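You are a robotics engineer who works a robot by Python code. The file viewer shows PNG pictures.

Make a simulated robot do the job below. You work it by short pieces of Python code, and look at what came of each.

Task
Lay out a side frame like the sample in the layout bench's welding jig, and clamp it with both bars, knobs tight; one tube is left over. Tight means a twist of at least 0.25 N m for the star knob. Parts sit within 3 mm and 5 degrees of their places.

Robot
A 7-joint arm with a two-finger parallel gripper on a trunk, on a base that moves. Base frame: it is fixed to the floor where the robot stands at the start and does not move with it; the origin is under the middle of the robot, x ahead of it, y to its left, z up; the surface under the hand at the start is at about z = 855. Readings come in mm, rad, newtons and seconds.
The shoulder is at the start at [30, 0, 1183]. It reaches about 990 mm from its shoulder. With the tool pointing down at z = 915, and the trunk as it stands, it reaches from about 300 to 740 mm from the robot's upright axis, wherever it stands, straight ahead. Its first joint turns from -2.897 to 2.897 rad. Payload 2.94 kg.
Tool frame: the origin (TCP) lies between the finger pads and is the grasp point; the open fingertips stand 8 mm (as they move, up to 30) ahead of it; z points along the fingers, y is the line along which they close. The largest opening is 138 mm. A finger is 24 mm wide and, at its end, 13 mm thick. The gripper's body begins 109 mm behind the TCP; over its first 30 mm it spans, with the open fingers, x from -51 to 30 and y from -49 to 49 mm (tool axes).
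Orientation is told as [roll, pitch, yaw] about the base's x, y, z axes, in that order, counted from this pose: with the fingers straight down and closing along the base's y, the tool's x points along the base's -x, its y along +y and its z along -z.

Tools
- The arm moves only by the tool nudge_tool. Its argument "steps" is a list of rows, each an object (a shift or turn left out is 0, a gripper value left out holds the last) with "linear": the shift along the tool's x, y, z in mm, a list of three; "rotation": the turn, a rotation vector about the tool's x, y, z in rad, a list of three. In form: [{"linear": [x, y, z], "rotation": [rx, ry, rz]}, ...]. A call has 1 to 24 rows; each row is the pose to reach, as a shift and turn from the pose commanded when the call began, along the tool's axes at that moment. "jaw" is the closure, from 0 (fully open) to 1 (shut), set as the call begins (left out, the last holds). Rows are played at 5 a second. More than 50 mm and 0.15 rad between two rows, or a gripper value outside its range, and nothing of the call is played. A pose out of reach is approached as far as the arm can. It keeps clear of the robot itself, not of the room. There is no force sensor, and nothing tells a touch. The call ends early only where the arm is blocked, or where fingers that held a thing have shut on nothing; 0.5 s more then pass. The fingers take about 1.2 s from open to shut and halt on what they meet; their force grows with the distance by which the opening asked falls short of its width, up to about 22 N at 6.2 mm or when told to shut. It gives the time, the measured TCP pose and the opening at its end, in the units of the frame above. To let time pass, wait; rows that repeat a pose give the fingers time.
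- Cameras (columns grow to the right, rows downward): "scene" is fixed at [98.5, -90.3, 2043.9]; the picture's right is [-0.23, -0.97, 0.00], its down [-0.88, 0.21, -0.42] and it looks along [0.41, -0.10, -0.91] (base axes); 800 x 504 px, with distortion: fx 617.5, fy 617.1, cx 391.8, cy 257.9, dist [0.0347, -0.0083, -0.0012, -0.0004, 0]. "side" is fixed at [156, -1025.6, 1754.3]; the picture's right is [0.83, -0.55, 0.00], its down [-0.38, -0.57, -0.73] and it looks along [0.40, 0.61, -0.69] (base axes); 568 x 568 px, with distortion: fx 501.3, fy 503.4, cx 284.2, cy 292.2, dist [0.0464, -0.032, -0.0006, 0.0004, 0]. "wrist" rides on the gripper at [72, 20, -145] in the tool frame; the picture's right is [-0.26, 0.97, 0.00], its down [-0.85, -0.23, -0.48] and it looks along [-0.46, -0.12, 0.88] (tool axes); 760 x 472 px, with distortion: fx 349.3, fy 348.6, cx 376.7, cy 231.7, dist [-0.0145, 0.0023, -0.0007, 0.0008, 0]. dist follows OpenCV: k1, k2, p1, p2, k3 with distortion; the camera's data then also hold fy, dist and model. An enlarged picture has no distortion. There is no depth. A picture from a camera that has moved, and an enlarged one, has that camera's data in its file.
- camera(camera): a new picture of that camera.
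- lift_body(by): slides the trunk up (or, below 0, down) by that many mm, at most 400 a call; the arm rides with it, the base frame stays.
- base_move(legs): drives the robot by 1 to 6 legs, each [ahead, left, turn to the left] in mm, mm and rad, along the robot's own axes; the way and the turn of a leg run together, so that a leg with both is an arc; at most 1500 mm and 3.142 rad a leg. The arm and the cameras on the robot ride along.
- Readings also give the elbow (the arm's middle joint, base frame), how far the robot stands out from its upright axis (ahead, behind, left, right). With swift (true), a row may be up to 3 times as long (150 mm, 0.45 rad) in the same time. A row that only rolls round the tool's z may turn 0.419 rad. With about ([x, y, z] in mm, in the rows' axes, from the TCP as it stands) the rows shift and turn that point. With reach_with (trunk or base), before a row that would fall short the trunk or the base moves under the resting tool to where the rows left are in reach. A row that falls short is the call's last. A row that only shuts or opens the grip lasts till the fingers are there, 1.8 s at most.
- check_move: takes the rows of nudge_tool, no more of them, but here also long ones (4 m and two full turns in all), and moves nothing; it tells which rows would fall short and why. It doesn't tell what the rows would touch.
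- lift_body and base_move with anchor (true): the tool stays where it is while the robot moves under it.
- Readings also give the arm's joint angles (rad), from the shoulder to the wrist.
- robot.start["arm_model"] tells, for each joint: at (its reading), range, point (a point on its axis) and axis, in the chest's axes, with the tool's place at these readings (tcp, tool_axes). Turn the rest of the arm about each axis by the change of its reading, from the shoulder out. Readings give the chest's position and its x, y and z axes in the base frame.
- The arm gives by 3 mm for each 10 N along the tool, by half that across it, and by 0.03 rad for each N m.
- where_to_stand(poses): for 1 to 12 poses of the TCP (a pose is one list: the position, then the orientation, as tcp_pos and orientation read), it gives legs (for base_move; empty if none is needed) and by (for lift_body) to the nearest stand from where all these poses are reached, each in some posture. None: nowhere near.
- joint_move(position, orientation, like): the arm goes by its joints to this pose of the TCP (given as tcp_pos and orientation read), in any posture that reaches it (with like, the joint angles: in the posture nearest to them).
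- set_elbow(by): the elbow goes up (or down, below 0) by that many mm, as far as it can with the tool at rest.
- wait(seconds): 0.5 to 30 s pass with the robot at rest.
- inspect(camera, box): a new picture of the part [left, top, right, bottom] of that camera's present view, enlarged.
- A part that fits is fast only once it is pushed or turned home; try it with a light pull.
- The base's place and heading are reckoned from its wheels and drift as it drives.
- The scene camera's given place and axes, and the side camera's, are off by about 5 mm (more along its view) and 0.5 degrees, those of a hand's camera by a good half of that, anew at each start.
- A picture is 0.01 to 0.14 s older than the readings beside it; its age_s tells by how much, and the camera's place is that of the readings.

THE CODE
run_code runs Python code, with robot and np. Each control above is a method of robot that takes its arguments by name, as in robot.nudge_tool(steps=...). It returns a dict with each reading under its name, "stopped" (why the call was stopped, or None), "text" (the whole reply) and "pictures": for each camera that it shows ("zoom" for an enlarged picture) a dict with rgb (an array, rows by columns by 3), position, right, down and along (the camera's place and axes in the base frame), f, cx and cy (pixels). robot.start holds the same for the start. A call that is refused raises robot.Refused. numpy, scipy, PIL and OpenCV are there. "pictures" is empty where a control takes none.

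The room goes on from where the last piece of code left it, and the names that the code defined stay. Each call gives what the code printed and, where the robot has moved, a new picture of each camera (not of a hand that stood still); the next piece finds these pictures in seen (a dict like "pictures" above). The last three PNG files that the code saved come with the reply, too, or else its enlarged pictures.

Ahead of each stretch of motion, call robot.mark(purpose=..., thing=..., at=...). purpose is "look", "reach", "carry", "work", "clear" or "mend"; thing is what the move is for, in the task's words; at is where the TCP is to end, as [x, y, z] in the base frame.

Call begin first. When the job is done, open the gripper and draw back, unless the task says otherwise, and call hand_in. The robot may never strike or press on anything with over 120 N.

Request:
begin()

```text
The code runs in /workdir/runs/start0.
time: 0.0
tcp_pos: [371.4, 273.4, 1148.9]
orientation: [-0.001, 0.001, 0.0]
opening: 137.8
joint angles: [-0.693, 0.194, -0.021, 1.785, 0.005, 1.162, 0.67]
elbow: [111.8, 66.5, 1530.4]
trunk travel left (down, up): [-403.0, 50.0]
robot x, y, heading: [1.4, 1.4, 0.001]
stands out: [423.0, 283.0, 366.0, 283.0]
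chest position: [0.1, 0.2, 1182.6]
chest axes: [[1.0, 0.0, 0.0], [0.0, 1.0, 0.0], [0.0, 0.0, 1.0]]
at 0 s; pictures: scene, wrist, side
```

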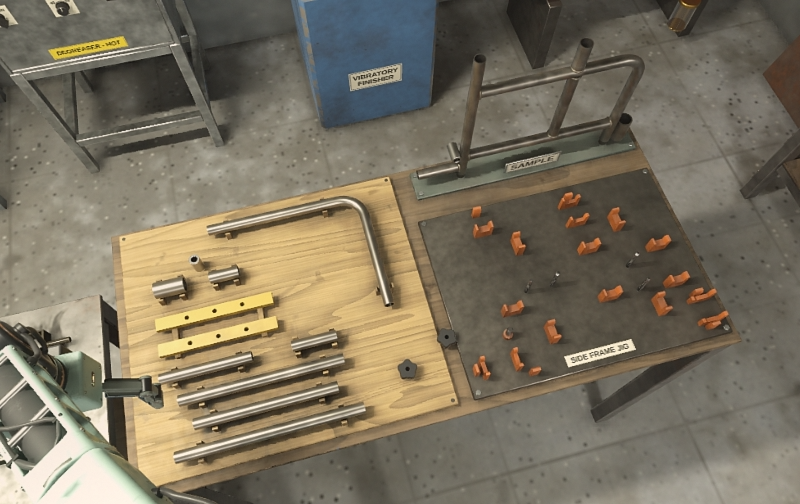

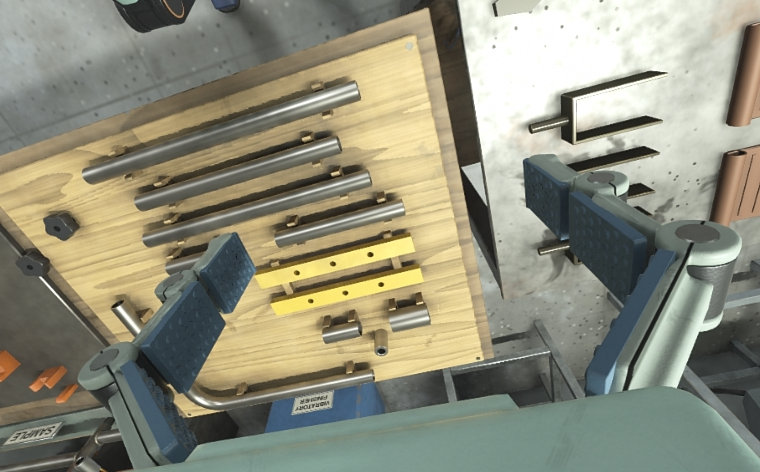

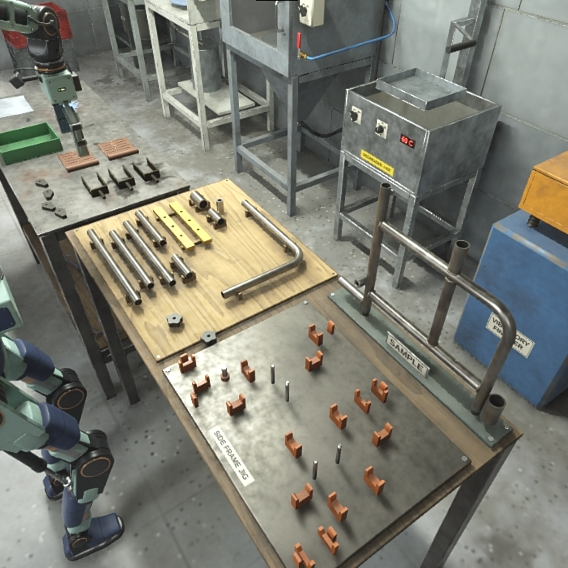

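```python
print(robot.start.keys())
print(robot.start['text'])
print(robot.start['arm_model'])
from PIL import Image
import cv2
def save(p,name):
    Image.fromarray(p['rgb']).save(name)
r=robot.inspect(camera='scene',box=[400,20,680,210]); print(r['text']); z=r['pictures']['zoom']; print({k:v for k,v in z.items() if k!='rgb'}, z['rgb'].shape); save(z,'a.png')
r=robot.inspect(camera='scene',box=[410,160,750,410]); save(r['pictures']['zoom'],'b.png')
r=robot.inspect(camera='scene',box=[120,170,470,490]); save(r['pictures']['zoom'],'c.png')
```

```text
dict_keys(['stopped', 'text', 'time', 'tcp_pos', 'orientation', 'opening', 'joint angles', 'elbow', 'trunk travel left (down, up)', 'robot x, y, heading', 'stands out', 'chest position', 'chest axes', 'pictures', 'arm_model'])
time: 0.0
tcp_pos: [371.4, 273.4, 1148.9]
orientation: [-0.001, 0.001, 0.0]
opening: 137.8
joint angles: [-0.693, 0.194, -0.021, 1.785, 0.005, 1.162, 0.67]
elbow: [111.8, 66.5, 1530.4]
trunk travel left (down, up): [-403.0, 50.0]
robot x, y, heading: [1.4, 1.4, 0.001]
stands out: [423.0, 283.0, 366.0, 283.0]
chest position: [0.1, 0.2, 1182.6]
chest axes: [[1.0, 0.0, 0.0], [0.0, 1.0, 0.0], [0.0, 0.0, 1.0]]
{'at': [-0.69307, 0.19443, -0.02094, 1.78565, 0.00436, 1.16152, 0.67073], 'range': [[-2.86234, 2.86234], [-1.46608, 2.05949], [-2.56563, 2.56563], [0.03491, 2.56563], [-2.86234, 2.86234], [-2.00713, 2.00713], [-3.00197, 3.00197]], 'point': [[30.0, 0.0, -140.0], [30.0, 0.0, 0.0], [46.1, 13.3, 106.0], [109.8, 65.3, 346.6], [200.8, 137.7, 333.4], [371.9, 273.4, 238.8], [371.9, 273.4, 168.8]], 'axis': [[0.0, 0.0, -1.0], [-0.6389, 0.7693, 0.0], [0.1486, 0.1234, 0.9812], [-0.6229, 0.7823, -0.0041], [0.7188, 0.5702, -0.3978], [-0.6215, 0.7834, 0.0], [0.0, 0.0, -1.0]], 'slides': [False, False, False, False,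 False, False, False], 'tcp': [371.9, 273.4, -33.2], 'tool_axes': [[-1.0, 0.0, 0.0], [0.0, 1.0, 0.0], [0.0, 0.0, -1.0]]}
2.67 times; it has an f, cx and cy of its own
{'position': array([  98.5,  -90.3, 2043.9]), 'right': array([-0.234 , -0.9722,  0.    ]), 'down': array([-0.8821,  0.2123, -0.4204]), 'along': array([ 0.4088, -0.0984, -0.9073]), 'f': 1650.7, 'cx': 6.4, 'cy': 632.2, 'age_s': 0.086} (506, 800, 3)
at 0 s; pictures: a.png, b.png, c.png
```

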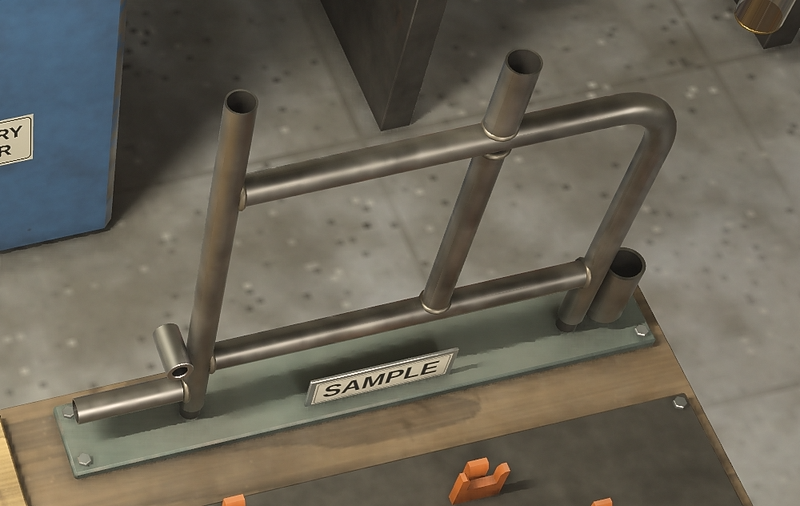

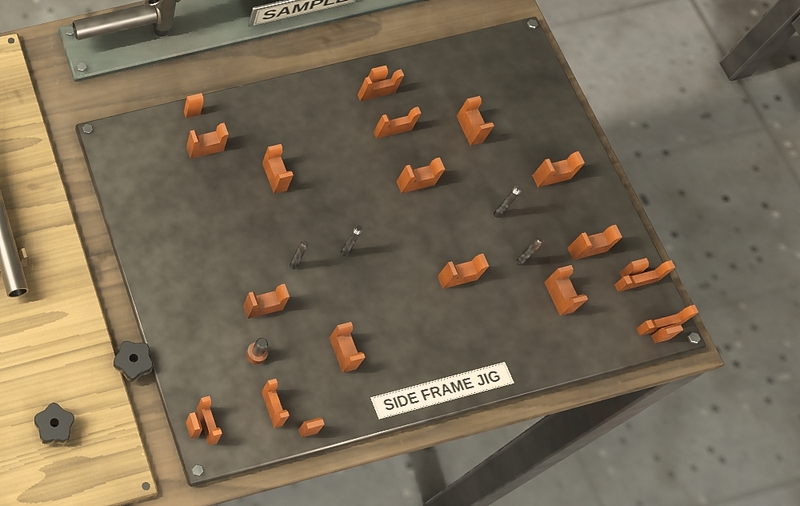

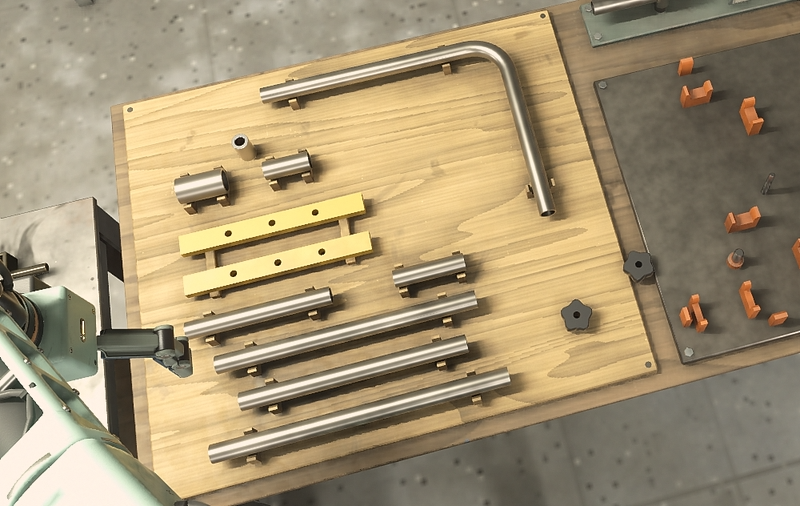

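```python
r=robot.inspect(camera='side',box=[310,170,550,460]); save(r['pictures']['zoom'],'a.png')
r=robot.inspect(camera='side',box=[150,290,480,568]); save(r['pictures']['zoom'],'b.png')
r=robot.inspect(camera='side',box=[60,160,340,380]); save(r['pictures']['zoom'],'c.png')
```

```text
at 0 s; pictures: a.png, b.png, c.png
```

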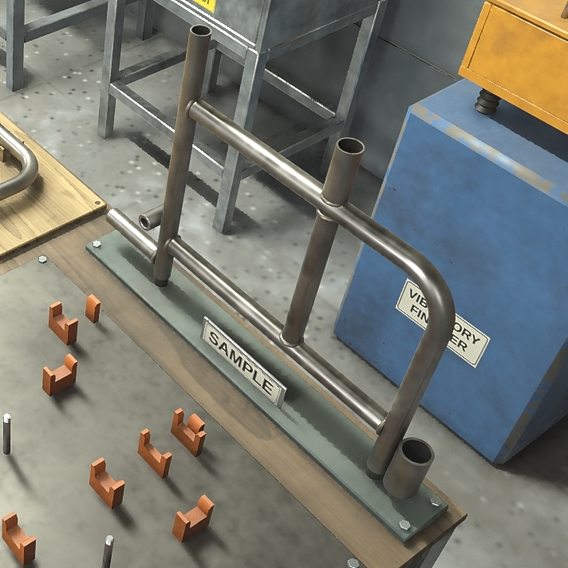

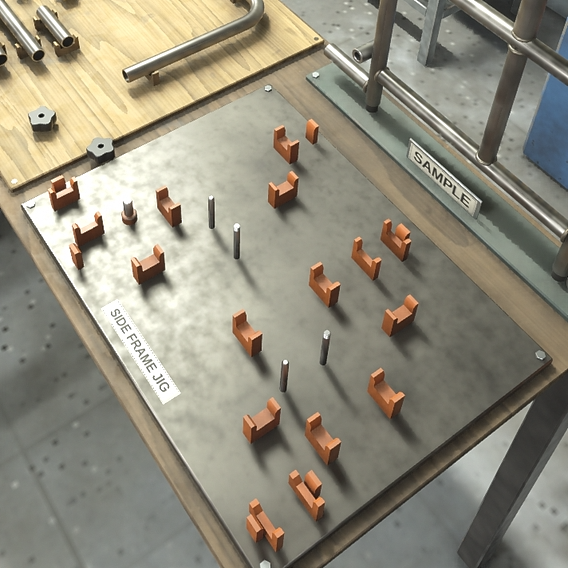

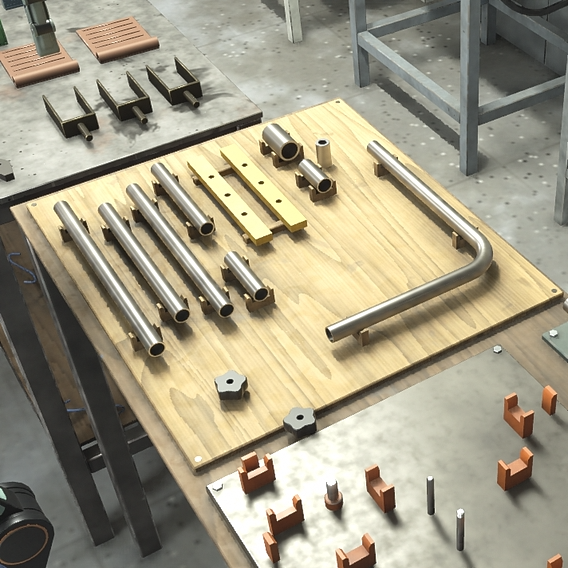

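```python
from scipy.spatial.transform import Rotation as Rot
from scipy.optimize import least_squares
np.set_printoptions(precision=2,suppress=True,linewidth=160)
for k,p in robot.start['pictures'].items(): print(k,{a:b for a,b in p.items() if a!='rgb'})
Z={}
def zoom(cam,box,name):
    r=robot.inspect(camera=cam,box=box); z=r['pictures']['zoom']; z['cam']=cam; Z[name]=z; save(z,name+'.png'); return z
zoom('scene',[460,260,600,395],'j1');zoom('scene',[585,230,745,345],'j2');zoom('scene',[460,180,640,275],'j3')
for k in Z: print(k,{a:b for a,b in Z[k].items() if a!='rgb'})
```

```text
scene {'position': array([  98.5,  -90.3, 2043.9]), 'right': array([-0.23, -0.97,  0.  ]), 'down': array([-0.88,  0.21, -0.42]), 'along': array([ 0.41, -0.1 , -0.91]), 'f': 617.5, 'cx': 391.8, 'cy': 257.9, 'fy': 617.1, 'dist': array([ 0.03, -0.01, -0.  , -0.  ,  0.  ]), 'model': 'radial', 'age_s': 0.086}
wrist {'position': array([ 299.9,  292.3, 1294.3]), 'right': array([ 0.26,  0.96, -0.  ]), 'down': array([ 0.85, -0.23,  0.48]), 'along': array([ 0.46, -0.12, -0.88]), 'f': 349.3, 'cx': 376.7, 'cy': 231.7, 'fy': 348.6, 'dist': array([-0.01,  0.  , -0.  ,  0.  ,  0.  ]), 'model': 'radial', 'age_s': 0.028}
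side {'position': array([  156. , -1025.6,  1754.3]), 'right': array([ 0.83, -0.55,  0.  ]), 'down': array([-0.38, -0.57, -0.73]), 'along': array([ 0.4 ,  0.61, -0.69]), 'f': 501.3, 'cx': 284.2, 'cy': 292.2, 'fy': 503.4, 'dist': array([ 0.05, -0.03, -0.  ,  0.  ,  0.  ]), 'model': 'radial', 'age_s': 0.053}
j1 {'position': array([  98.5,  -90.3, 2043.9]), 'right': array([-0.23, -0.97,  0.  ]), 'down': array([-0.88,  0.21, -0.42]), 'along': array([ 0.41, -0.1 , -0.91]), 'f': 2313.6, 'cx': -116.4, 'cy': -8.1, 'age_s': 0.086, 'cam': 'scene'}
j2 {'position': array([  98.5,  -90.3, 2043.9]), 'right': array([-0.23, -0.97,  0.  ]), 'down': array([-0.88,  0.21, -0.42]), 'along': array([ 0.41, -0.1 , -0.91]), 'f': 2720.6, 'cx': -795.0, 'cy': 122.3, 'age_s': 0.086, 'cam': 'scene'}
j3 {'position': array([  98.5,  -90.3, 2043.9]), 'right': array([-0.23, -0.97,  0.  ]), 'down': array([-0.88,  0.21, -0.42]), 'along': array([ 0.41, -0.1 , -0.91]), 'f': 2762.3, 'cx': -305.1, 'cy': 388.4, 'age_s': 0.086, 'cam': 'scene'}
at 0 s; pictures: j1.png, j2.png, j3.png
```

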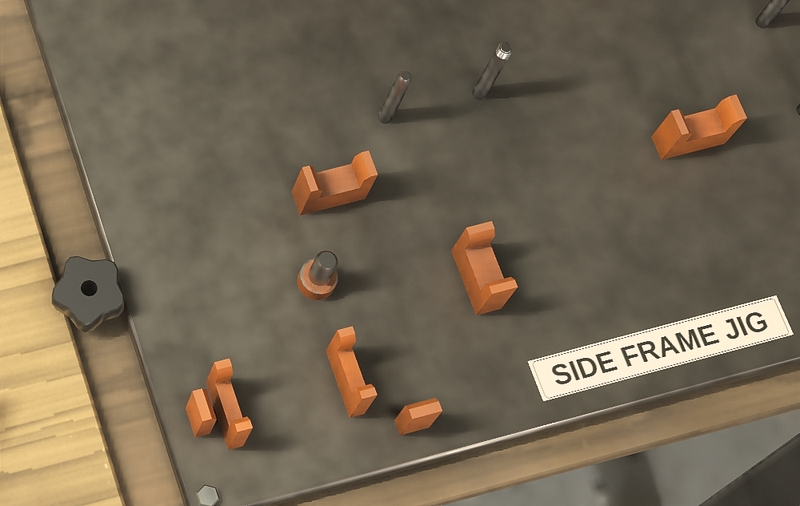

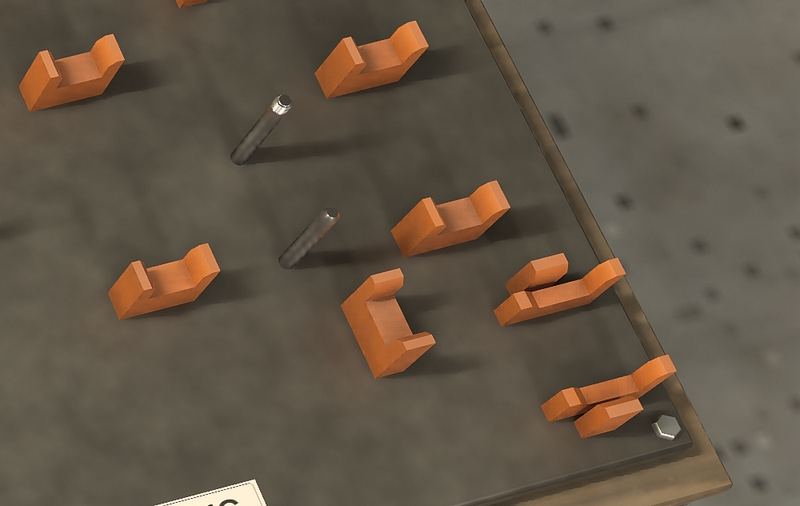

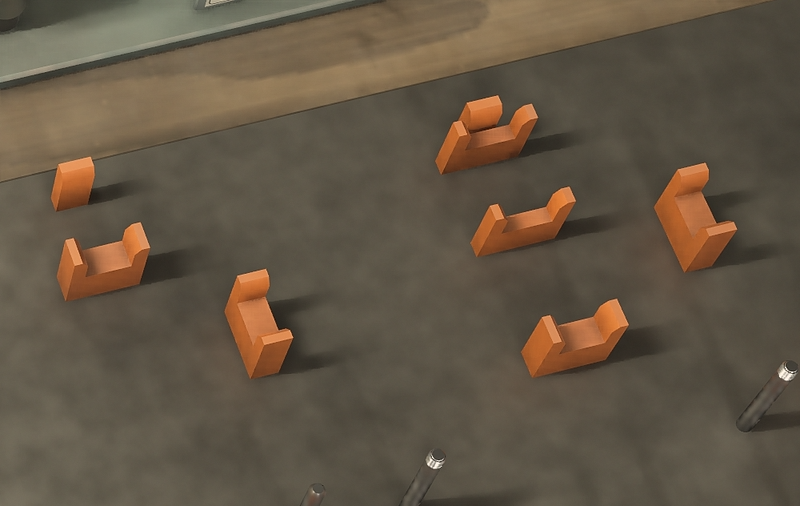

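```python
import time
def mosaic(cam,box,S=5.0):
    p0=robot.start['pictures'][cam] if cam!='wrist' else robot.camera(camera='wrist')['pictures']['wrist']
    H,W=p0['rgb'].shape[:2]
    tw,th=W/S,H/S
    f=p0['f']*S; cx=(p0['cx']-box[0])*S; cy=(p0['cy']-box[1])*S
    OW,OH=int((box[2]-box[0])*S),int((box[3]-box[1])*S)
    out=np.zeros((OH,OW,3),np.float32); wt=np.zeros((OH,OW),np.float32)
    nx=max(1,int(np.ceil((box[2]-box[0]-tw)/(tw*0.9)))+1); ny=max(1,int(np.ceil((box[3]-box[1]-th)/(th*0.9)))+1)
    for x in np.linspace(box[0],max(box[0],box[2]-tw),nx):
        for y in np.linspace(box[1],max(box[1],box[3]-th),ny):
            b=[int(x),int(y),int(min(W,x+tw)),int(min(H,y+th))]
            z=robot.inspect(camera=cam,box=b)['pictures']['zoom']
            s=f/z['f']
            M=np.array([[s,0,cx-s*z['cx']],[0,s,cy-s*z['cy']]])
            h,w=z['rgb'].shape[:2]
            m=np.minimum.outer(np.minimum(np.arange(h),np.arange(h)[::-1]),np.minimum(np.arange(w),np.arange(w)[::-1])).astype(np.float32)
            m=np.clip(m-1,0,30)
            a=cv2.warpAffine(z['rgb'].astype(np.float32),M,(OW,OH),flags=cv2.INTER_CUBIC); mm=cv2.warpAffine(m,M,(OW,OH))
            out+=a*mm[...,None]; wt+=mm
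    out=np.clip(out/np.maximum(wt,1e-6)[...,None],0,255).astype(np.uint8)
    return dict(rgb=out,position=z['position'],right=z['right'],down=z['down'],along=z['along'],f=f,cx=cx,cy=cy,cam=cam)
t=time.time()
MS=mosaic('scene',[100,20,760,504],5.0); print(time.time()-t, MS['rgb'].shape)
MD=mosaic('side',[55,165,540,568],5.0); print(time.time()-t, MD['rgb'].shape)
save(MS,'MS.png'); save(MD,'MD.png')
```

```text
28.494070768356323 (2420, 3300, 3)
45.819568395614624 (2015, 2425, 3)
at 0 s; pictures: none, as the robot has not moved
```

```python
def Rm(c): return np.array([c['right'],c['down'],c['along']],float)
def proj(c,P):
    P=np.asarray(P,float); q=(P-c['position'])@Rm(c).T
    x=q[...,0]/q[...,2]; y=q[...,1]/q[...,2]
    if c.get('dist') is not None:
        k1,k2,p1,p2,k3=c['dist']; r2=x*x+y*y; g=1+k1*r2+k2*r2*r2
        x,y=x*g+2*p1*x*y+p2*(r2+2*x*x), y*g+p1*(r2+2*y*y)+2*p2*x*y
    return np.stack([c['f']*x+c['cx'],c.get('fy',c['f'])*y+c['cy']],-1)
def ray(c,uv):
    uv=np.asarray(uv,float); x=(uv[...,0]-c['cx'])/c['f']; y=(uv[...,1]-c['cy'])/c.get('fy',c['f'])
    if c.get('dist') is not None:
        k1,k2,p1,p2,k3=c['dist']; x0,y0=x,y
        for i in range(8):
            r2=x*x+y*y; g=1+k1*r2+k2*r2*r2
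            x,y=(x0-2*p1*x*y-p2*(r2+2*x*x))/g,(y0-p1*(r2+2*y*y)-2*p2*x*y)/g
    d=np.stack([x,y,np.ones_like(x)],-1)@Rm(c); return d/np.linalg.norm(d,axis=-1,keepdims=True)
def onz(c,uv,z):
    d=ray(c,uv); return c['position']+d*((z-c['position'][2])/d[...,2])[...,None]
def tri(*obs):
    A=np.zeros((3,3)); b=np.zeros(3)
    for c,uv in obs:
        d=ray(c,uv); M=np.eye(3)-np.outer(d,d); A+=M; b+=M@c['position']
    P=np.linalg.solve(A,b)
    return P,[float(np.linalg.norm(np.cross(P-c['position'],ray(c,uv)))) for c,uv in obs]
def ortho(c,xr,yr,z,s=1.0,grid=50):
    # picture up = +x, left = +y
    xs=np.arange(xr[1],xr[0],-1/s); ys=np.arange(yr[1],yr[0],-1/s)
    Y,X=np.meshgrid(ys,xs); uv=proj(c,np.stack([X,Y,np.full_like(X,z)],-1)).astype(np.float32)
    im=cv2.remap(c['rgb'],uv[...,0],uv[...,1],cv2.INTER_CUBIC)
    if grid:
        ov=im.copy()
        for x in np.arange(np.ceil(xr[0]/grid)*grid,xr[1],grid):
            v=int(round((xr[1]-x)*s)); cv2.line(ov,(0,v),(im.shape[1],v),(0,255,255),1)
        for y in np.arange(np.ceil(yr[0]/grid)*grid,yr[1],grid):
            u=int(round((yr[1]-y)*s)); cv2.line(ov,(u,0),(u,im.shape[0]),(0,255,255),1)
        im=cv2.addWeighted(im,0.75,ov,0.25,0)
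        for x in np.arange(np.ceil(xr[0]/grid)*grid,xr[1],grid):
            cv2.putText(im,'%d'%x,(2,int((xr[1]-x)*s)-2),0,0.4,(0,255,255),1)
        for y in np.arange(np.ceil(yr[0]/grid)*grid,yr[1],grid):
            cv2.putText(im,'%d'%y,(int((yr[1]-y)*s)+2,12),0,0.4,(0,255,255),1)
    return im
def sv(im,n): Image.fromarray(im).save(n)
sv(ortho(MS,[250,950],[-800,420],855,1.1),'a.png'); sv(ortho(MD,[250,950],[-800,420],855,1.1),'b.png')
```

```text
at 0 s; pictures: a.png, b.png
```

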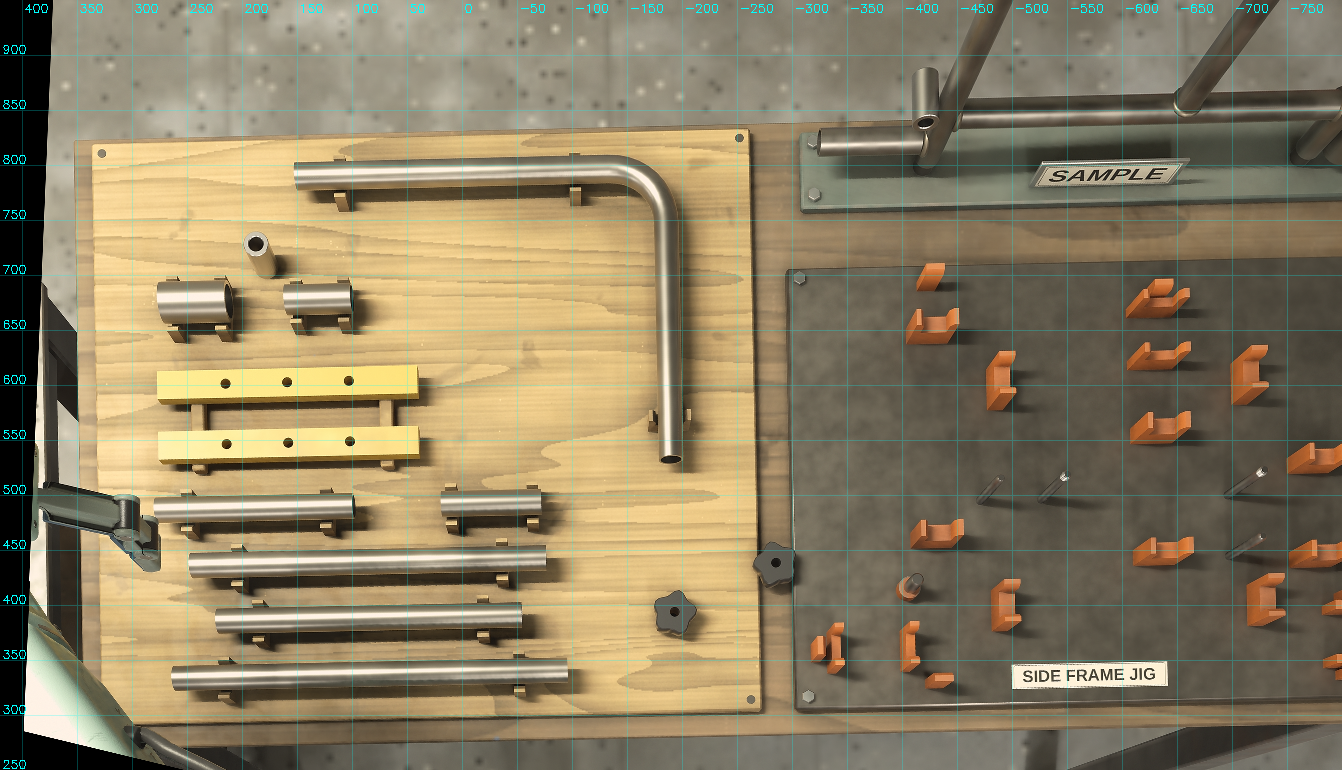

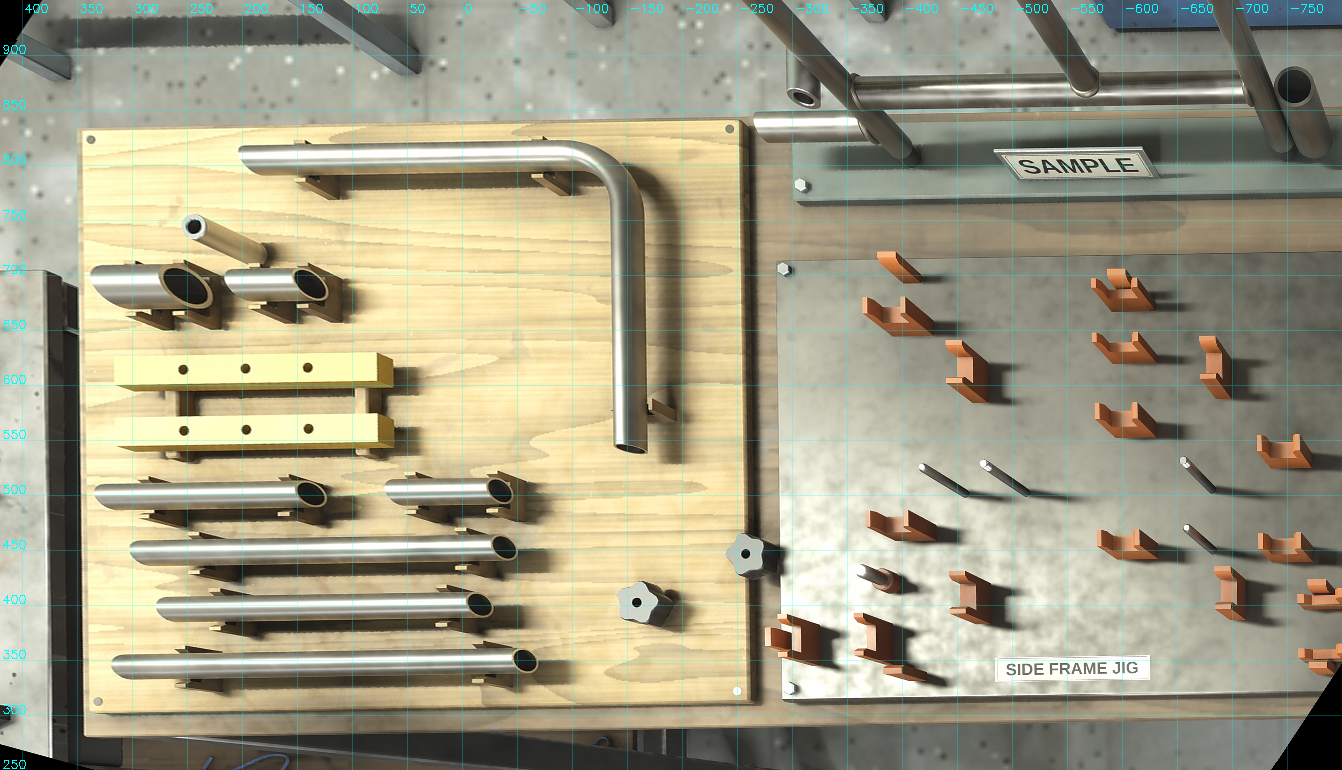

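```python
MW0=mosaic('wrist',[0,0,520,472],4.0); save(MW0,'MW0.png')
def crop(c,P,half=60,s=2.0,name=None,marks=None):
    uv=proj(c,P) if len(P)==3 else np.array(P,float)
    hw,hh=(half,half) if np.isscalar(half) else half
    u0,v0=int(round(uv[0]-hw)),int(round(uv[1]-hh))
    M=np.array([[s,0,-s*u0],[0,s,-s*v0]],float)
    im=cv2.warpAffine(c['rgb'],M,(int(2*hw*s),int(2*hh*s)),flags=cv2.INTER_CUBIC)
    if marks is not None:
        for m in marks:
            q=((proj(c,m) if len(m)==3 else np.array(m))-[u0,v0])*s
            cv2.drawMarker(im,(int(round(q[0])),int(round(q[1]))),(255,0,255),cv2.MARKER_CROSS,9,1)
    if name: sv(im,name); print(name,'origin',u0,v0,'scale',s)
    return im
a=crop(MS,[420,-240,860],(220,150),2); b=crop(MD,[420,-220,860],(220,150),2)
sv(np.vstack([a,b]),'a.png')
```

```text
at 0 s; pictures: a.png
```

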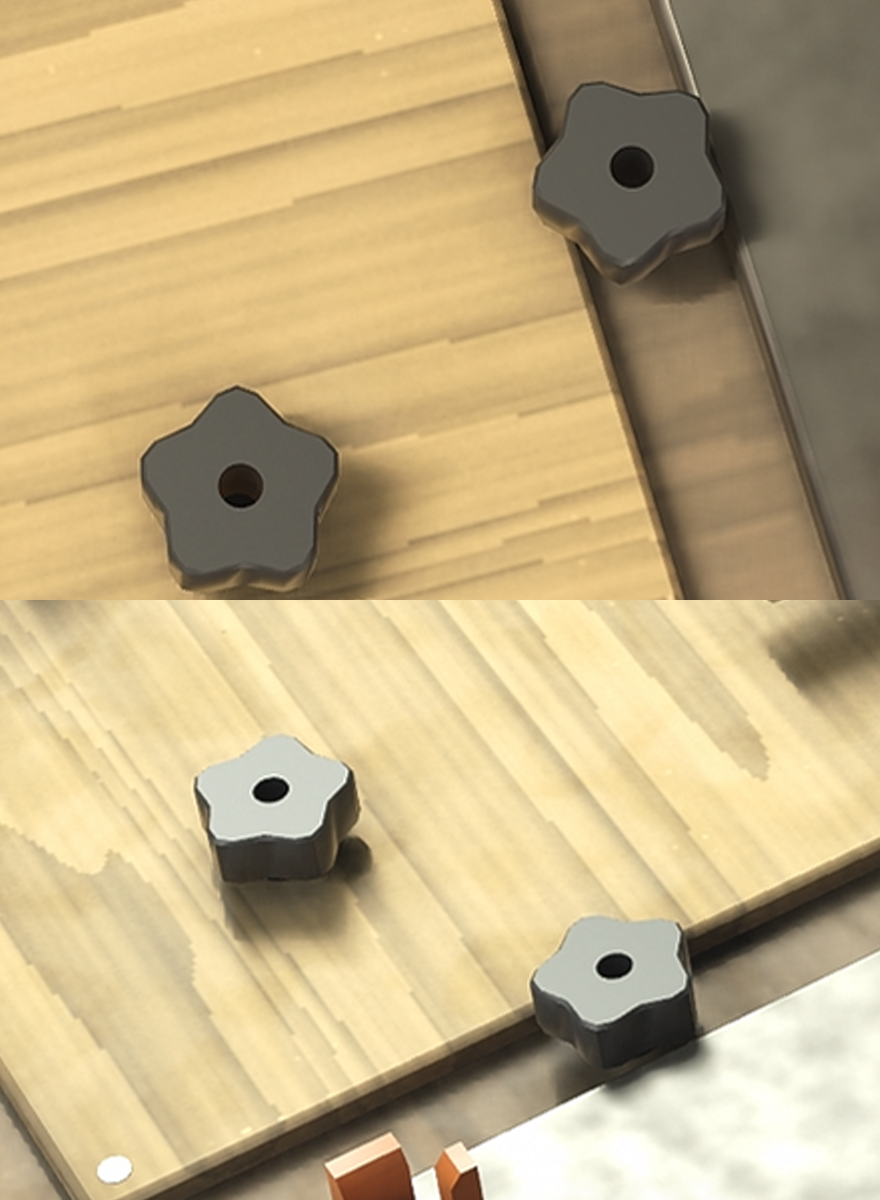

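View /workdir/runs/start0/MW0.png

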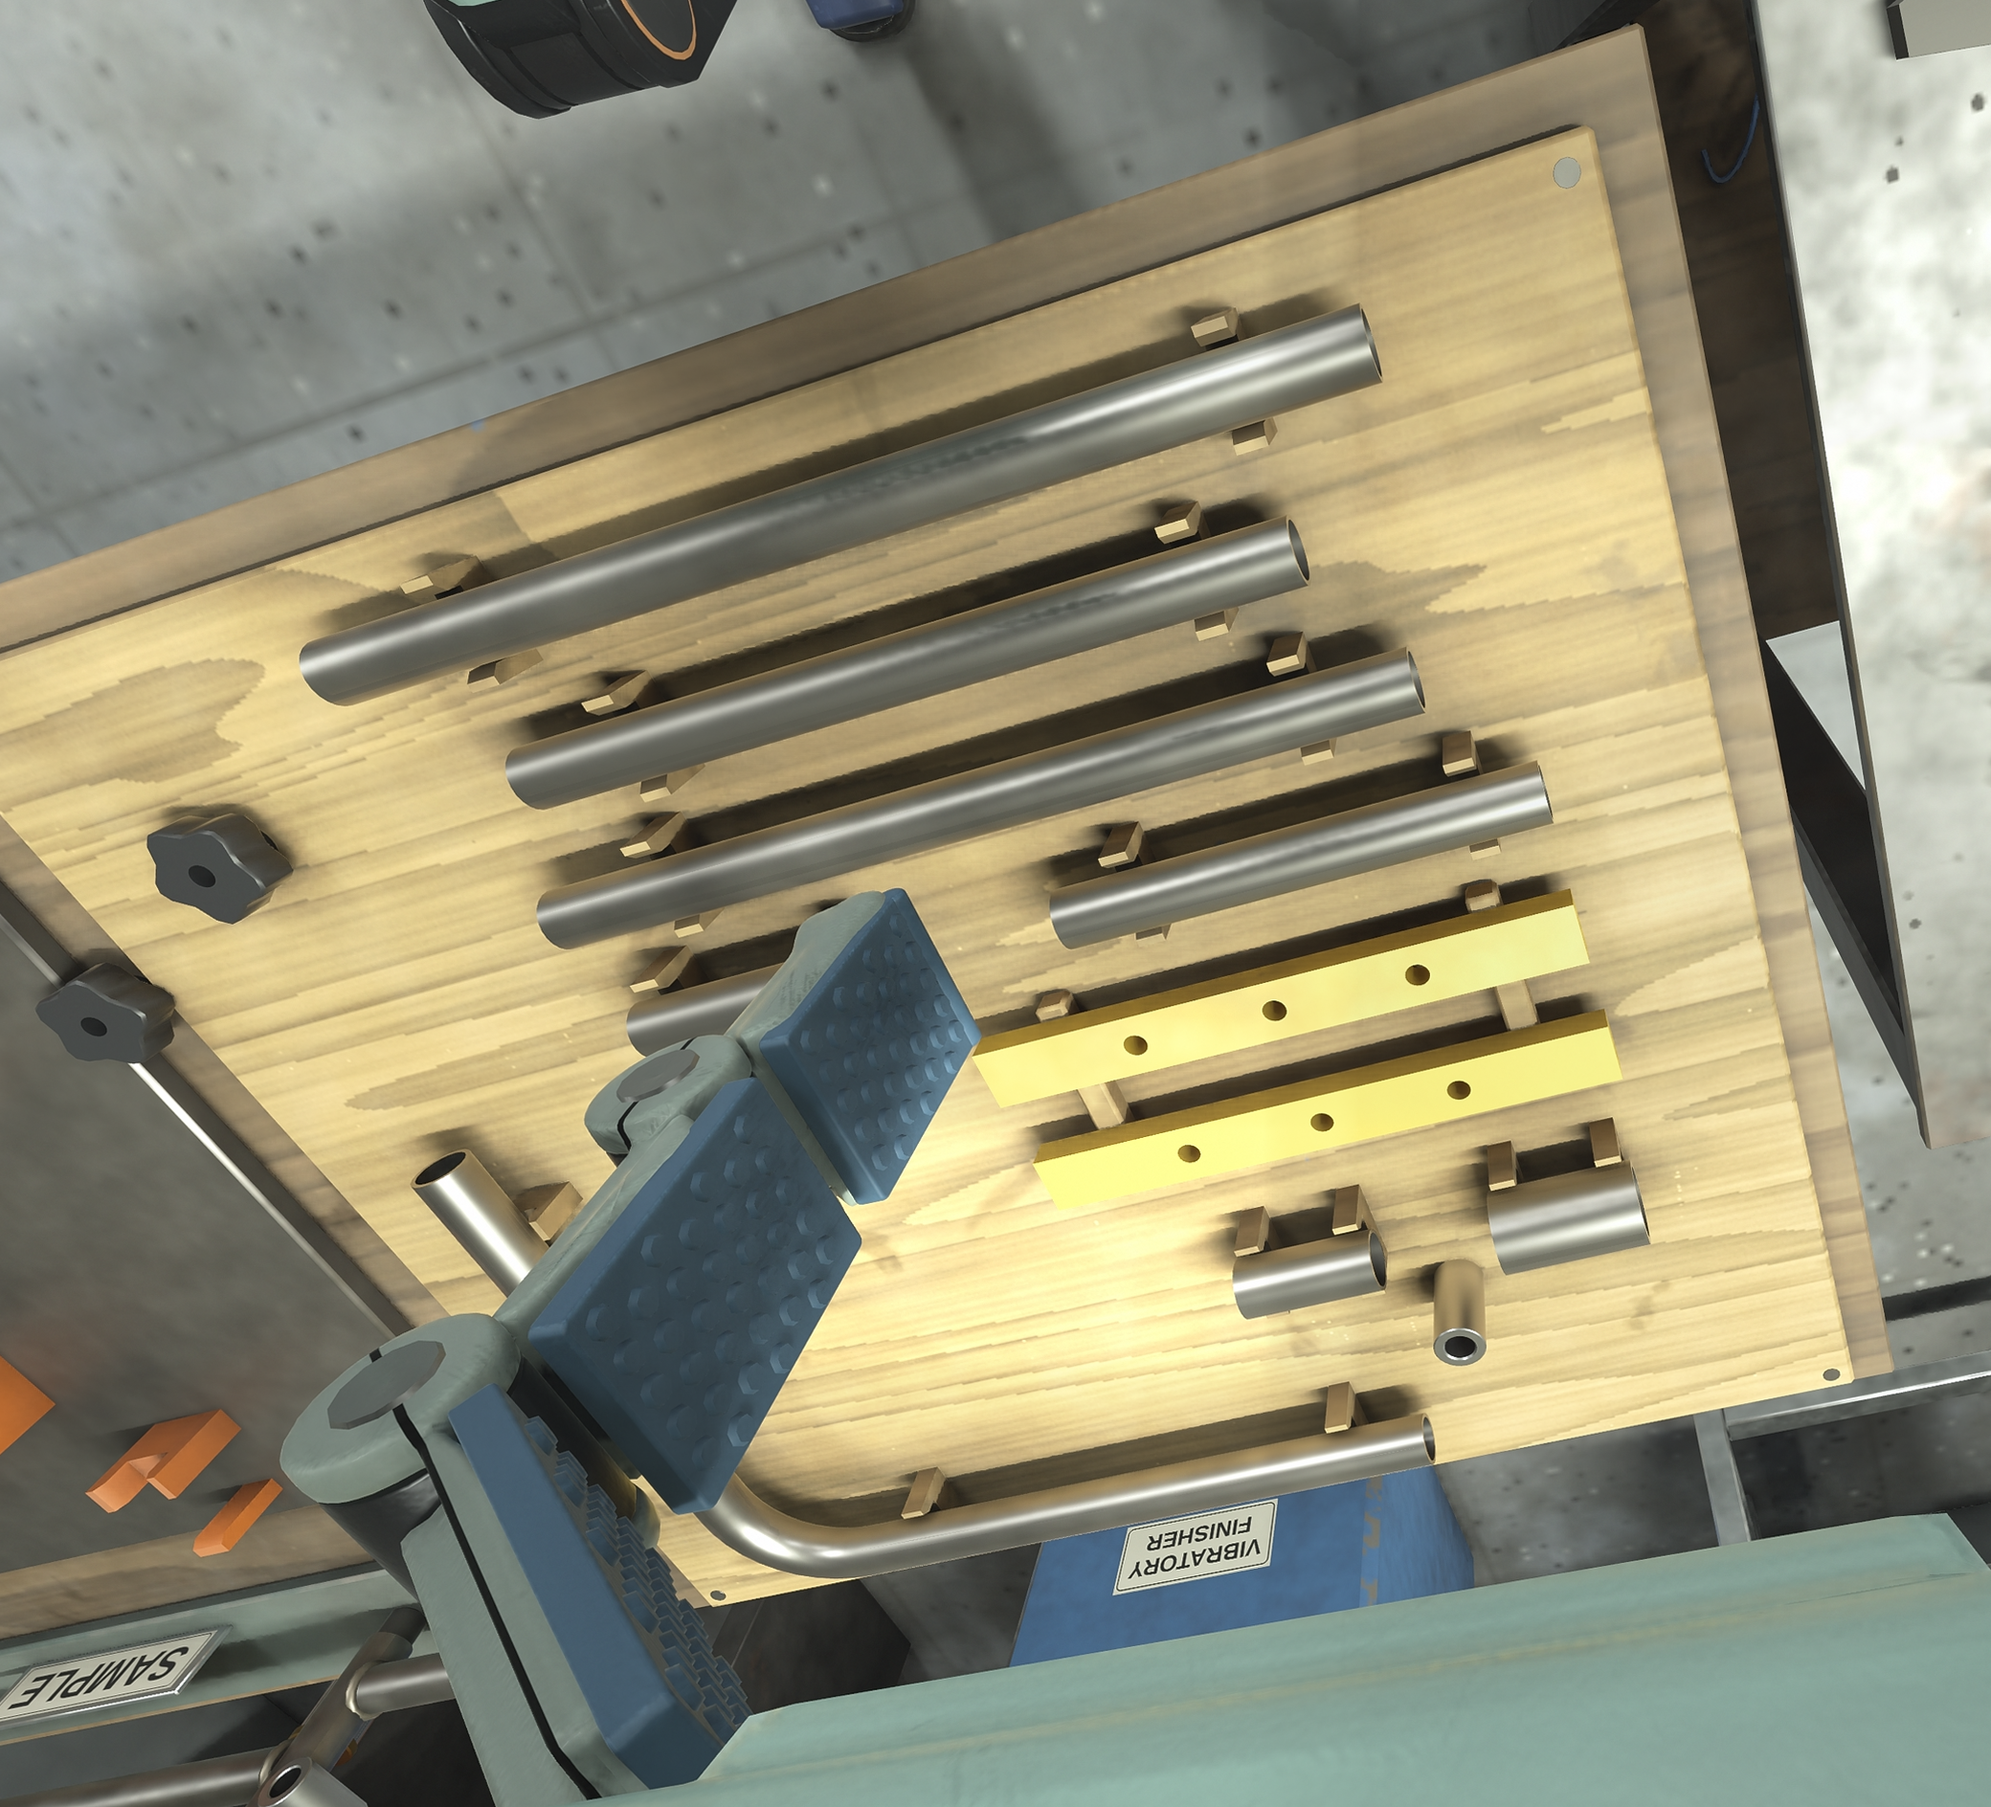

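```python
from scipy.ndimage import map_coordinates, gaussian_filter, gaussian_filter1d
def patch(c,P,half,s):
    n=int(2*half*s); xs=P[0]+half-np.arange(n)/s; ys=P[1]+half-np.arange(n)/s
    Y,X=np.meshgrid(ys,xs); uv=proj(c,np.stack([X,Y,np.full_like(X,P[2])],-1)).astype(np.float32)
    return cv2.remap(c['rgb'],uv[...,0],uv[...,1],cv2.INTER_CUBIC)
def circ(c,P,r,search=5,tol=0.9,label=''):
    P=np.array(P,float); half=r+search+3; s=160/(2*half)
    im=patch(c,P,half,s); g=gaussian_filter(im.astype(float),(1,1,0))
    th=np.linspace(0,2*np.pi,48,endpoint=False); cs,sn=np.cos(th),np.sin(th)
    gy,gx=np.gradient(g.mean(2)); best=None
    c0=half*s; off=np.arange(-search*s,search*s+1,1.5); U,V=np.meshgrid(c0+off,c0+off)
    uu=U[...,None]+r*s*cs; vv=V[...,None]+r*s*sn
    gx2=gaussian_filter(gx,2);gy2=gaussian_filter(gy,2)
    sc=np.sqrt(np.abs(map_coordinates(gx2,[vv,uu],order=1)*cs+map_coordinates(gy2,[vv,uu],order=1)*sn)).sum(-1)
    i=np.unravel_index(sc.argmax(),sc.shape); p=np.array([U[i],V[i],r*s])
    for it in range(3):
        rr=p[2]+np.linspace(-tol*s,tol*s,41)
        prof=np.stack([map_coordinates(g[...,k],[p[1]+np.outer(sn,rr),p[0]+np.outer(cs,rr)],order=1) for k in range(3)],-1)
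        d=np.linalg.norm(gaussian_filter1d(prof,2,axis=1,order=1),axis=-1); re=rr[d.argmax(1)]
        pts=np.stack([p[0]+re*cs,p[1]+re*sn],1)
        p=least_squares(lambda q:np.hypot(pts[:,0]-q[0],pts[:,1]-q[1])-q[2],p,loss='cauchy',f_scale=0.7).x
    Q=np.array([P[0]+half-p[1]/s,P[1]+half-p[0]/s,P[2]])
    im=im.copy(); cv2.circle(im,(int(p[0]*16),int(p[1]*16)),int(p[2]*16),(255,0,255),1,cv2.LINE_AA,4)
    cv2.putText(im,'%s r%.2f'%(label,p[2]/s),(2,12),0,0.4,(0,255,0),1)
    return proj(c,Q),Q,p[2]/s,im
def sheet(ims,n=8):
    ims=list(ims); h=max(i.shape[0] for i in ims); w=max(i.shape[1] for i in ims)
    ims=[np.pad(i,((0,h-i.shape[0]),(0,w-i.shape[1]),(0,0))) for i in ims]
    while len(ims)%n: ims.append(np.zeros_like(ims[0]))
    return np.vstack([np.hstack(ims[i:i+n]) for i in range(0,len(ims),n)])
o2=lambda u,v:[950-v/1.1,420-u/1.1,855]
k=2080/2016
init={'MS':{'s1':o2(102,153),'s2':o2(739,138),'s3':o2(751,699),'h1':o2(225,383),'h2':o2(287,382),'h3':o2(349,381),'h4':o2(226,444),'h5':o2(288,442),'h6':o2(350,441),'k1':o2(674,611),'k2':o2(776,562),'bush':o2(256,244),'b1':o2(799,278),'b2':o2(808,696),'c1':o2(814,194),
  'b3':onz(robot.start['pictures']['scene'],[645,172],855),'b4':onz(robot.start['pictures']['scene'],[727,328],855)},
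 'MD':{'s1':o2(91,139),'s2':o2(729,129),'s3':o2(737,691),'s4':o2(98,701),'h1':o2(183,369),'h2':o2(245,368),'h3':o2(307,367),'h4':o2(184,430),'h5':o2(246,429),'h6':o2(308,428),'k1':o2(636,602),'k2':o2(745,553),'bush':o2(194,227),'b1':o2(783,268),'b2':o2(790,687),'c1':o2(801,185),
  'b3':onz(robot.start['pictures']['side'],[464,458],855),'b4':onz(robot.start['pictures']['side'],[305,567],855)},
 'MW0':{n:onz(MW0,np.array(uv)*k,z) for n,uv,z in [('s1',(1854,1392),855),('s2',(727,1616),855),('s4',(1586,174),855),('h1',(1477,1104),890),('h2',(1338,1136),890),('h3',(1204,1168),890),('h4',(1435,987),890),('h5',(1290,1023),890),('h6',(1150,1058),890),('k1',(204,887),880),('k2',(94,1039),870),('bush',(1478,1363),910)]}}
del init['MD']['b4']
CAM={'MS':MS,'MD':MD,'MW0':MW0}
rad=lambda n: 6.7 if n=='bush' else {'s':4,'h':4.5,'k':4.3,'b':5.8,'c':5.8}[n[0]]
OBS={}; ims=[]
for cn in init:
    OBS[cn]={}
    for n,P in init[cn].items():
        uv,Q,r,im=circ(CAM[cn],P,rad(n),search=2.5,label=cn+' '+n); OBS[cn][n]=uv; ims.append(im)
sv(sheet(ims,9),'a.png')
for n in init['MD']:
    print(n,*tri(*[(CAM[c],OBS[c][n]) for c in OBS if n in OBS[c]]))
```

```text
s1 [817.34 332.25 857.05] [7.537450488757257, 3.677123983389906, 5.145191575751619]
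s2 [ 829.83 -247.25  856.42] [6.69469033604461, 2.4027413361160184, 4.829121733164677]
s3 [ 316.19 -260.72  866.97] [3.678243811979214, 3.6782438119790797]
s4 [311.59 326.24 858.17] [0.47764213908573666, 0.477642139085791]
h1 [597.54 213.35 881.3 ] [7.512513162813081, 3.0700950740921304, 4.896993608717425]
h2 [598.7  158.41 881.19] [7.393013119252902, 2.979689716235977, 4.808452176009892]
h3 [599.82 103.42 881.1 ] [7.254892222075892, 2.8626530450520202, 4.764618792848331]
h4 [543.7  212.3  881.37] [7.519365278427348, 3.1312941395245004, 4.783482731359621]
h5 [544.82 157.3  881.29] [7.371999892315111, 3.0070947176617153, 4.727963487710844]
h6 [545.88 102.29 881.31] [7.262646303339514, 2.9489587378902185, 4.690290220373882]
k1 [ 393.59 -187.24  880.69] [6.566208732565608, 3.185223747610632, 4.469894890755845]
k2 [ 438.8  -278.11  874.74] [6.568712632477412, 3.0282879509832905, 4.7185891093932035]
bush [713.77 182.59 896.55] [7.477955295561097, 2.845714360531047, 5.196932334406365]
b1 [ 693.9  -304.28  869.78] [2.8259020442037386, 2.825902044203475]
b2 [ 317.31 -312.09  873.96] [3.853727818958846, 3.853727818958798]
c1 [ 770.76 -317.89  867.27] [2.6851720290549057, 2.6851720290549914]
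b3 [ 701.14 -813.85  874.99] [1.1327158009353253, 1.132715800935072]
at 0 s; pictures: a.png
```

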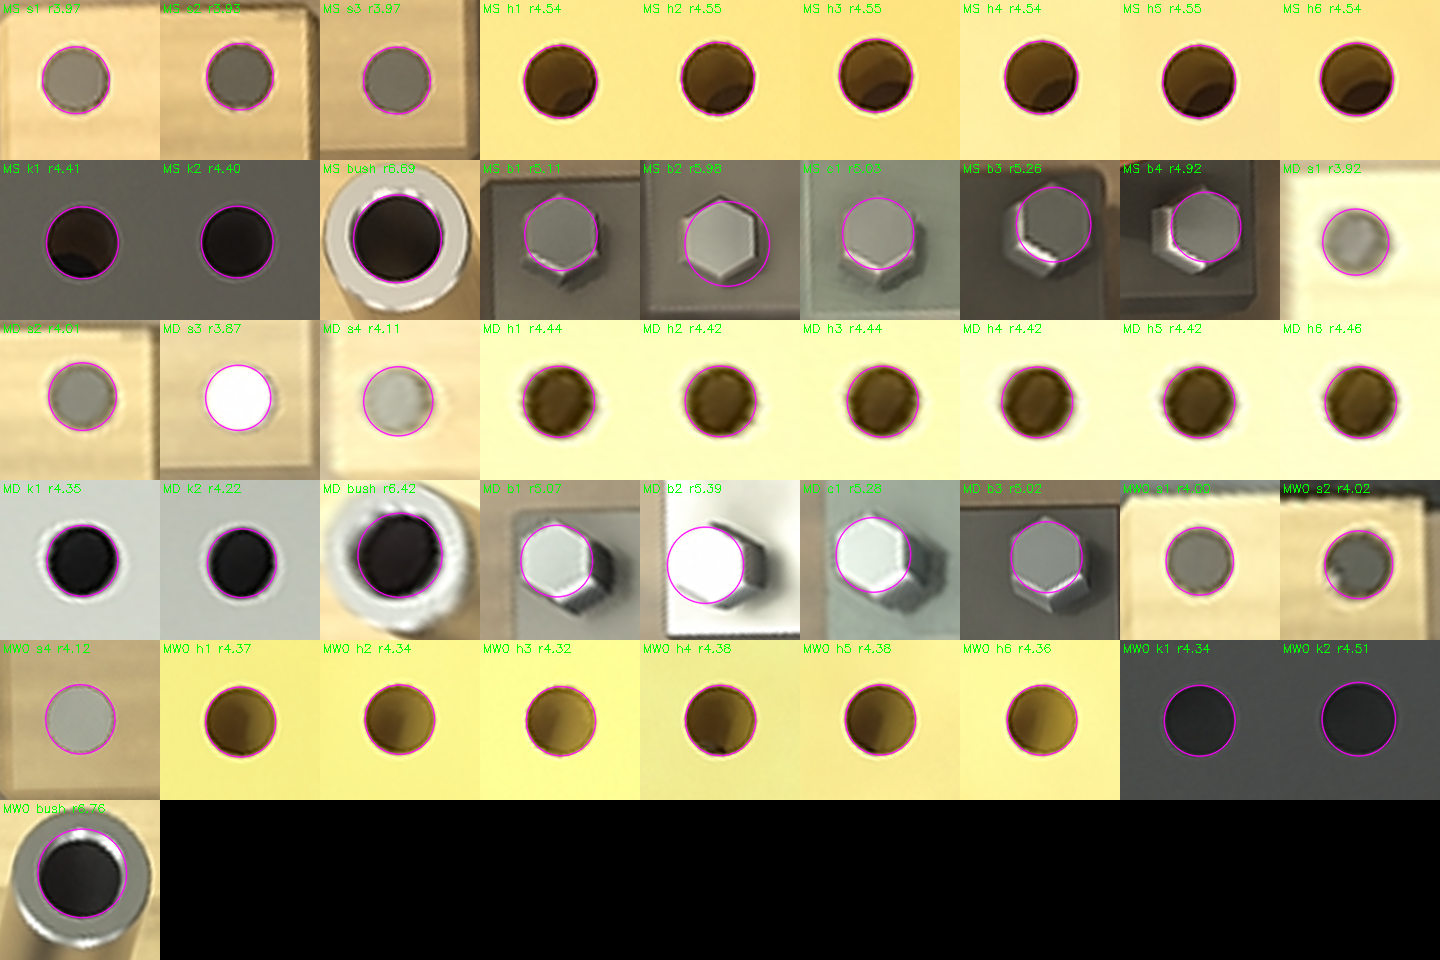

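```python
# manual fix for the b2 bolt (hex top)
def pp(cn,n,u,v,r=5.8):
    P=np.array(init[cn][n],float); half=r+2.5+3; s=160/(2*half)
    return proj(CAM[cn],[P[0]+half-v/s,P[1]+half-u/s,P[2]])
OBS['MS']['b2']=pp('MS','b2',721-640,240-160); OBS['MD']['b2']=pp('MD','b2',711-640,562-480)
OBS['MS']['b3']=pp('MS','b3',1056-960,223-160); OBS['MS']['b4']=pp('MS','b4',1206-1120,226-160)
del OBS['MW0']['bush']
def adj(c,d):
    c=dict(c); R=Rot.from_rotvec(d[3:6]).as_matrix()
    c['position']=c['position']+d[:3]
    for k in('right','down','along'): c[k]=R@c[k]
    return c
names=[n for n in init['MD']]+['b4']
P0={n:(tri(*[(CAM[c],OBS[c][n]) for c in OBS if n in OBS[c]])[0] if n!='b4' else np.array(init['MS']['b4'])) for n in names}
cn=list(CAM)
def unpack(x): return {c:adj(CAM[c],x[6*i:6*i+6]) for i,c in enumerate(cn)},{n:x[18+3*i:21+3*i] for i,n in enumerate(names)}
def res(x):
    C,P=unpack(x); r=[]
    for c in cn:
        for n,uv in OBS[c].items(): r+=list((proj(C[c],P[n])-uv)/(0.8 if n[0] in 'bc' else 0.35))
    for i,c in enumerate(cn):
        k=0.55 if c=='MW0' else 1
        r+=list(x[6*i:6*i+3]/(4*k))+list(x[6*i+3:6*i+6]/(0.006*k))
    for g in(['s1','s2','s3','s4'],['h1','h2','h3','h4','h5','h6'],['b1','b2','b3','b4']):
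        z=np.array([P[n][2] for n in g]); r+=list((z-z.mean())/0.1)
    r.append((P['s1'][2]-855.5)/3)
    return np.array(r)
x0=np.concatenate([np.zeros(18)]+[P0[n] for n in names])
sol=least_squares(res,x0,x_scale='jac'); C,P=unpack(sol.x)
print(sol.cost,len(sol.fun)); 
for i,c in enumerate(cn): print(c,sol.x[6*i:6*i+3],np.degrees(sol.x[6*i+3:6*i+6]))
for n in names: print(n,P[n])
print(np.linalg.norm(P['h1']-P['h3']),P['s1']-P['s2'],P['s4']-P['s3'],P['s1']-P['s4'],P['b1']-P['b3'],P['b1']-P['b2'],P['b2']-P['b4'])
print(sol.fun)
```

```text
6.641961087666841 123
MS [ 2.12 -0.65 -1.08] [ 0.43 -0.38 -0.08]
MD [ 1.04 -2.78  0.19] [ 0.05 -0.14  0.12]
MW0 [-0.96  1.04 -1.56] [-0.07 -0.33 -0.12]
s1 [823.21 336.01 858.91]
s2 [ 833.84 -244.48  858.87]
s3 [ 323.3  -253.7   858.93]
s4 [312.63 326.55 858.89]
h1 [602.01 216.73 882.81]
h2 [603.   161.71 882.8 ]
h3 [604.   106.69 882.79]
h4 [547.98 215.72 882.81]
h5 [548.99 160.68 882.8 ]
h6 [549.96 105.67 882.81]
k1 [ 397.49 -183.18  880.76]
k2 [ 442.72 -274.24  874.74]
bush [718.38 185.84 898.1 ]
b1 [ 703.7  -297.73  864.23]
b2 [ 325.11 -304.93  864.22]
c1 [ 781.13 -311.47  862.01]
b3 [ 713.06 -811.58  864.23]
b4 [ 334.72 -818.52  864.23]
110.06460670458785 [-10.63 580.48   0.04] [-10.67 580.26  -0.04] [510.58   9.45   0.02] [ -9.35 513.84  -0.01] [378.59   7.19   0.  ] [ -9.6  513.59  -0.  ]
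[-0.11  0.02  0.24  0.06 -0.33  0.28 -0.01 -0.22 -0.01 -0.08 -0.09  0.12  0.07  0.06  0.05  0.2   0.01  0.05  0.13  0.08  0.16 -0.18 -0.03 -0.22  0.06 -0.04
 -0.09 -0.72 -0.   -0.01 -0.19  0.01 -0.   -0.    0.22  0.23 -0.29 -0.25  0.44  0.44 -0.21 -0.22  0.   -0.   -0.11  0.08 -0.06 -0.14  0.03  0.09  0.18 -0.1
  0.12 -0.01  0.12 -0.19  0.04 -0.24 -0.26  0.2  -0.06 -0.07 -0.76  0.32 -0.01  0.01  0.03  0.17 -0.01 -0.11  0.03  0.39 -0.06  0.07 -0.01 -0.24  0.01  0.01
 -0.13  0.2   0.09  0.04  0.03  0.06  0.02 -0.04  0.04 -0.07  0.02 -0.29  0.53 -0.16 -0.27  1.24 -1.1  -0.24  0.26 -0.69  0.05  0.15 -0.42  0.36 -0.44  0.47
 -0.71 -0.38 -1.74 -0.63  0.09 -0.27  0.29 -0.11  0.06  0.   -0.16  0.05  0.01  0.04 -0.02 -0.03  0.05  0.    1.14]
at 0 s; pictures: none, as the robot has not moved
```

```python
TH=np.radians(1.055); RB=Rot.from_euler('z',-TH).as_matrix()
def toB(c):
    c=dict(c)
    for k in('position','right','down','along'): c[k]=RB@c[k]
    return c
S_,D_,W0_=toB(C['MS']),toB(C['MD']),toB(C['MW0'])
LM={n:RB@P[n] for n in names}
for n in LM: print(n,LM[n])
sv(ortho(S_,[290,730],[-860,-290],860.4,3,20),'a.png'); sv(ortho(D_,[290,730],[-860,-290],860.4,3,20),'b.png')
```

```text
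s1 [829.25 320.79 858.91]
s2 [ 829.19 -259.79  858.87]
s3 [ 318.57 -259.61  858.93]
s4 [318.59 320.74 858.89]
h1 [605.9  205.61 882.81]
h2 [605.88 150.58 882.8 ]
h3 [605.86  95.55 882.79]
h4 [551.85 205.6  882.81]
h5 [551.85 150.54 882.8 ]
h6 [551.81  95.53 882.81]
k1 [ 394.05 -190.46  880.76]
k2 [ 437.6  -282.34  874.74]
bush [721.68 172.59 898.1 ]
b1 [ 698.1  -310.64  864.23]
b2 [ 319.44 -310.86  864.22]
c1 [ 775.26 -325.8   862.01]
b3 [ 697.99 -824.57  864.23]
b4 [ 319.59 -824.54  864.23]
at 0 s; pictures: a.png, b.png
```

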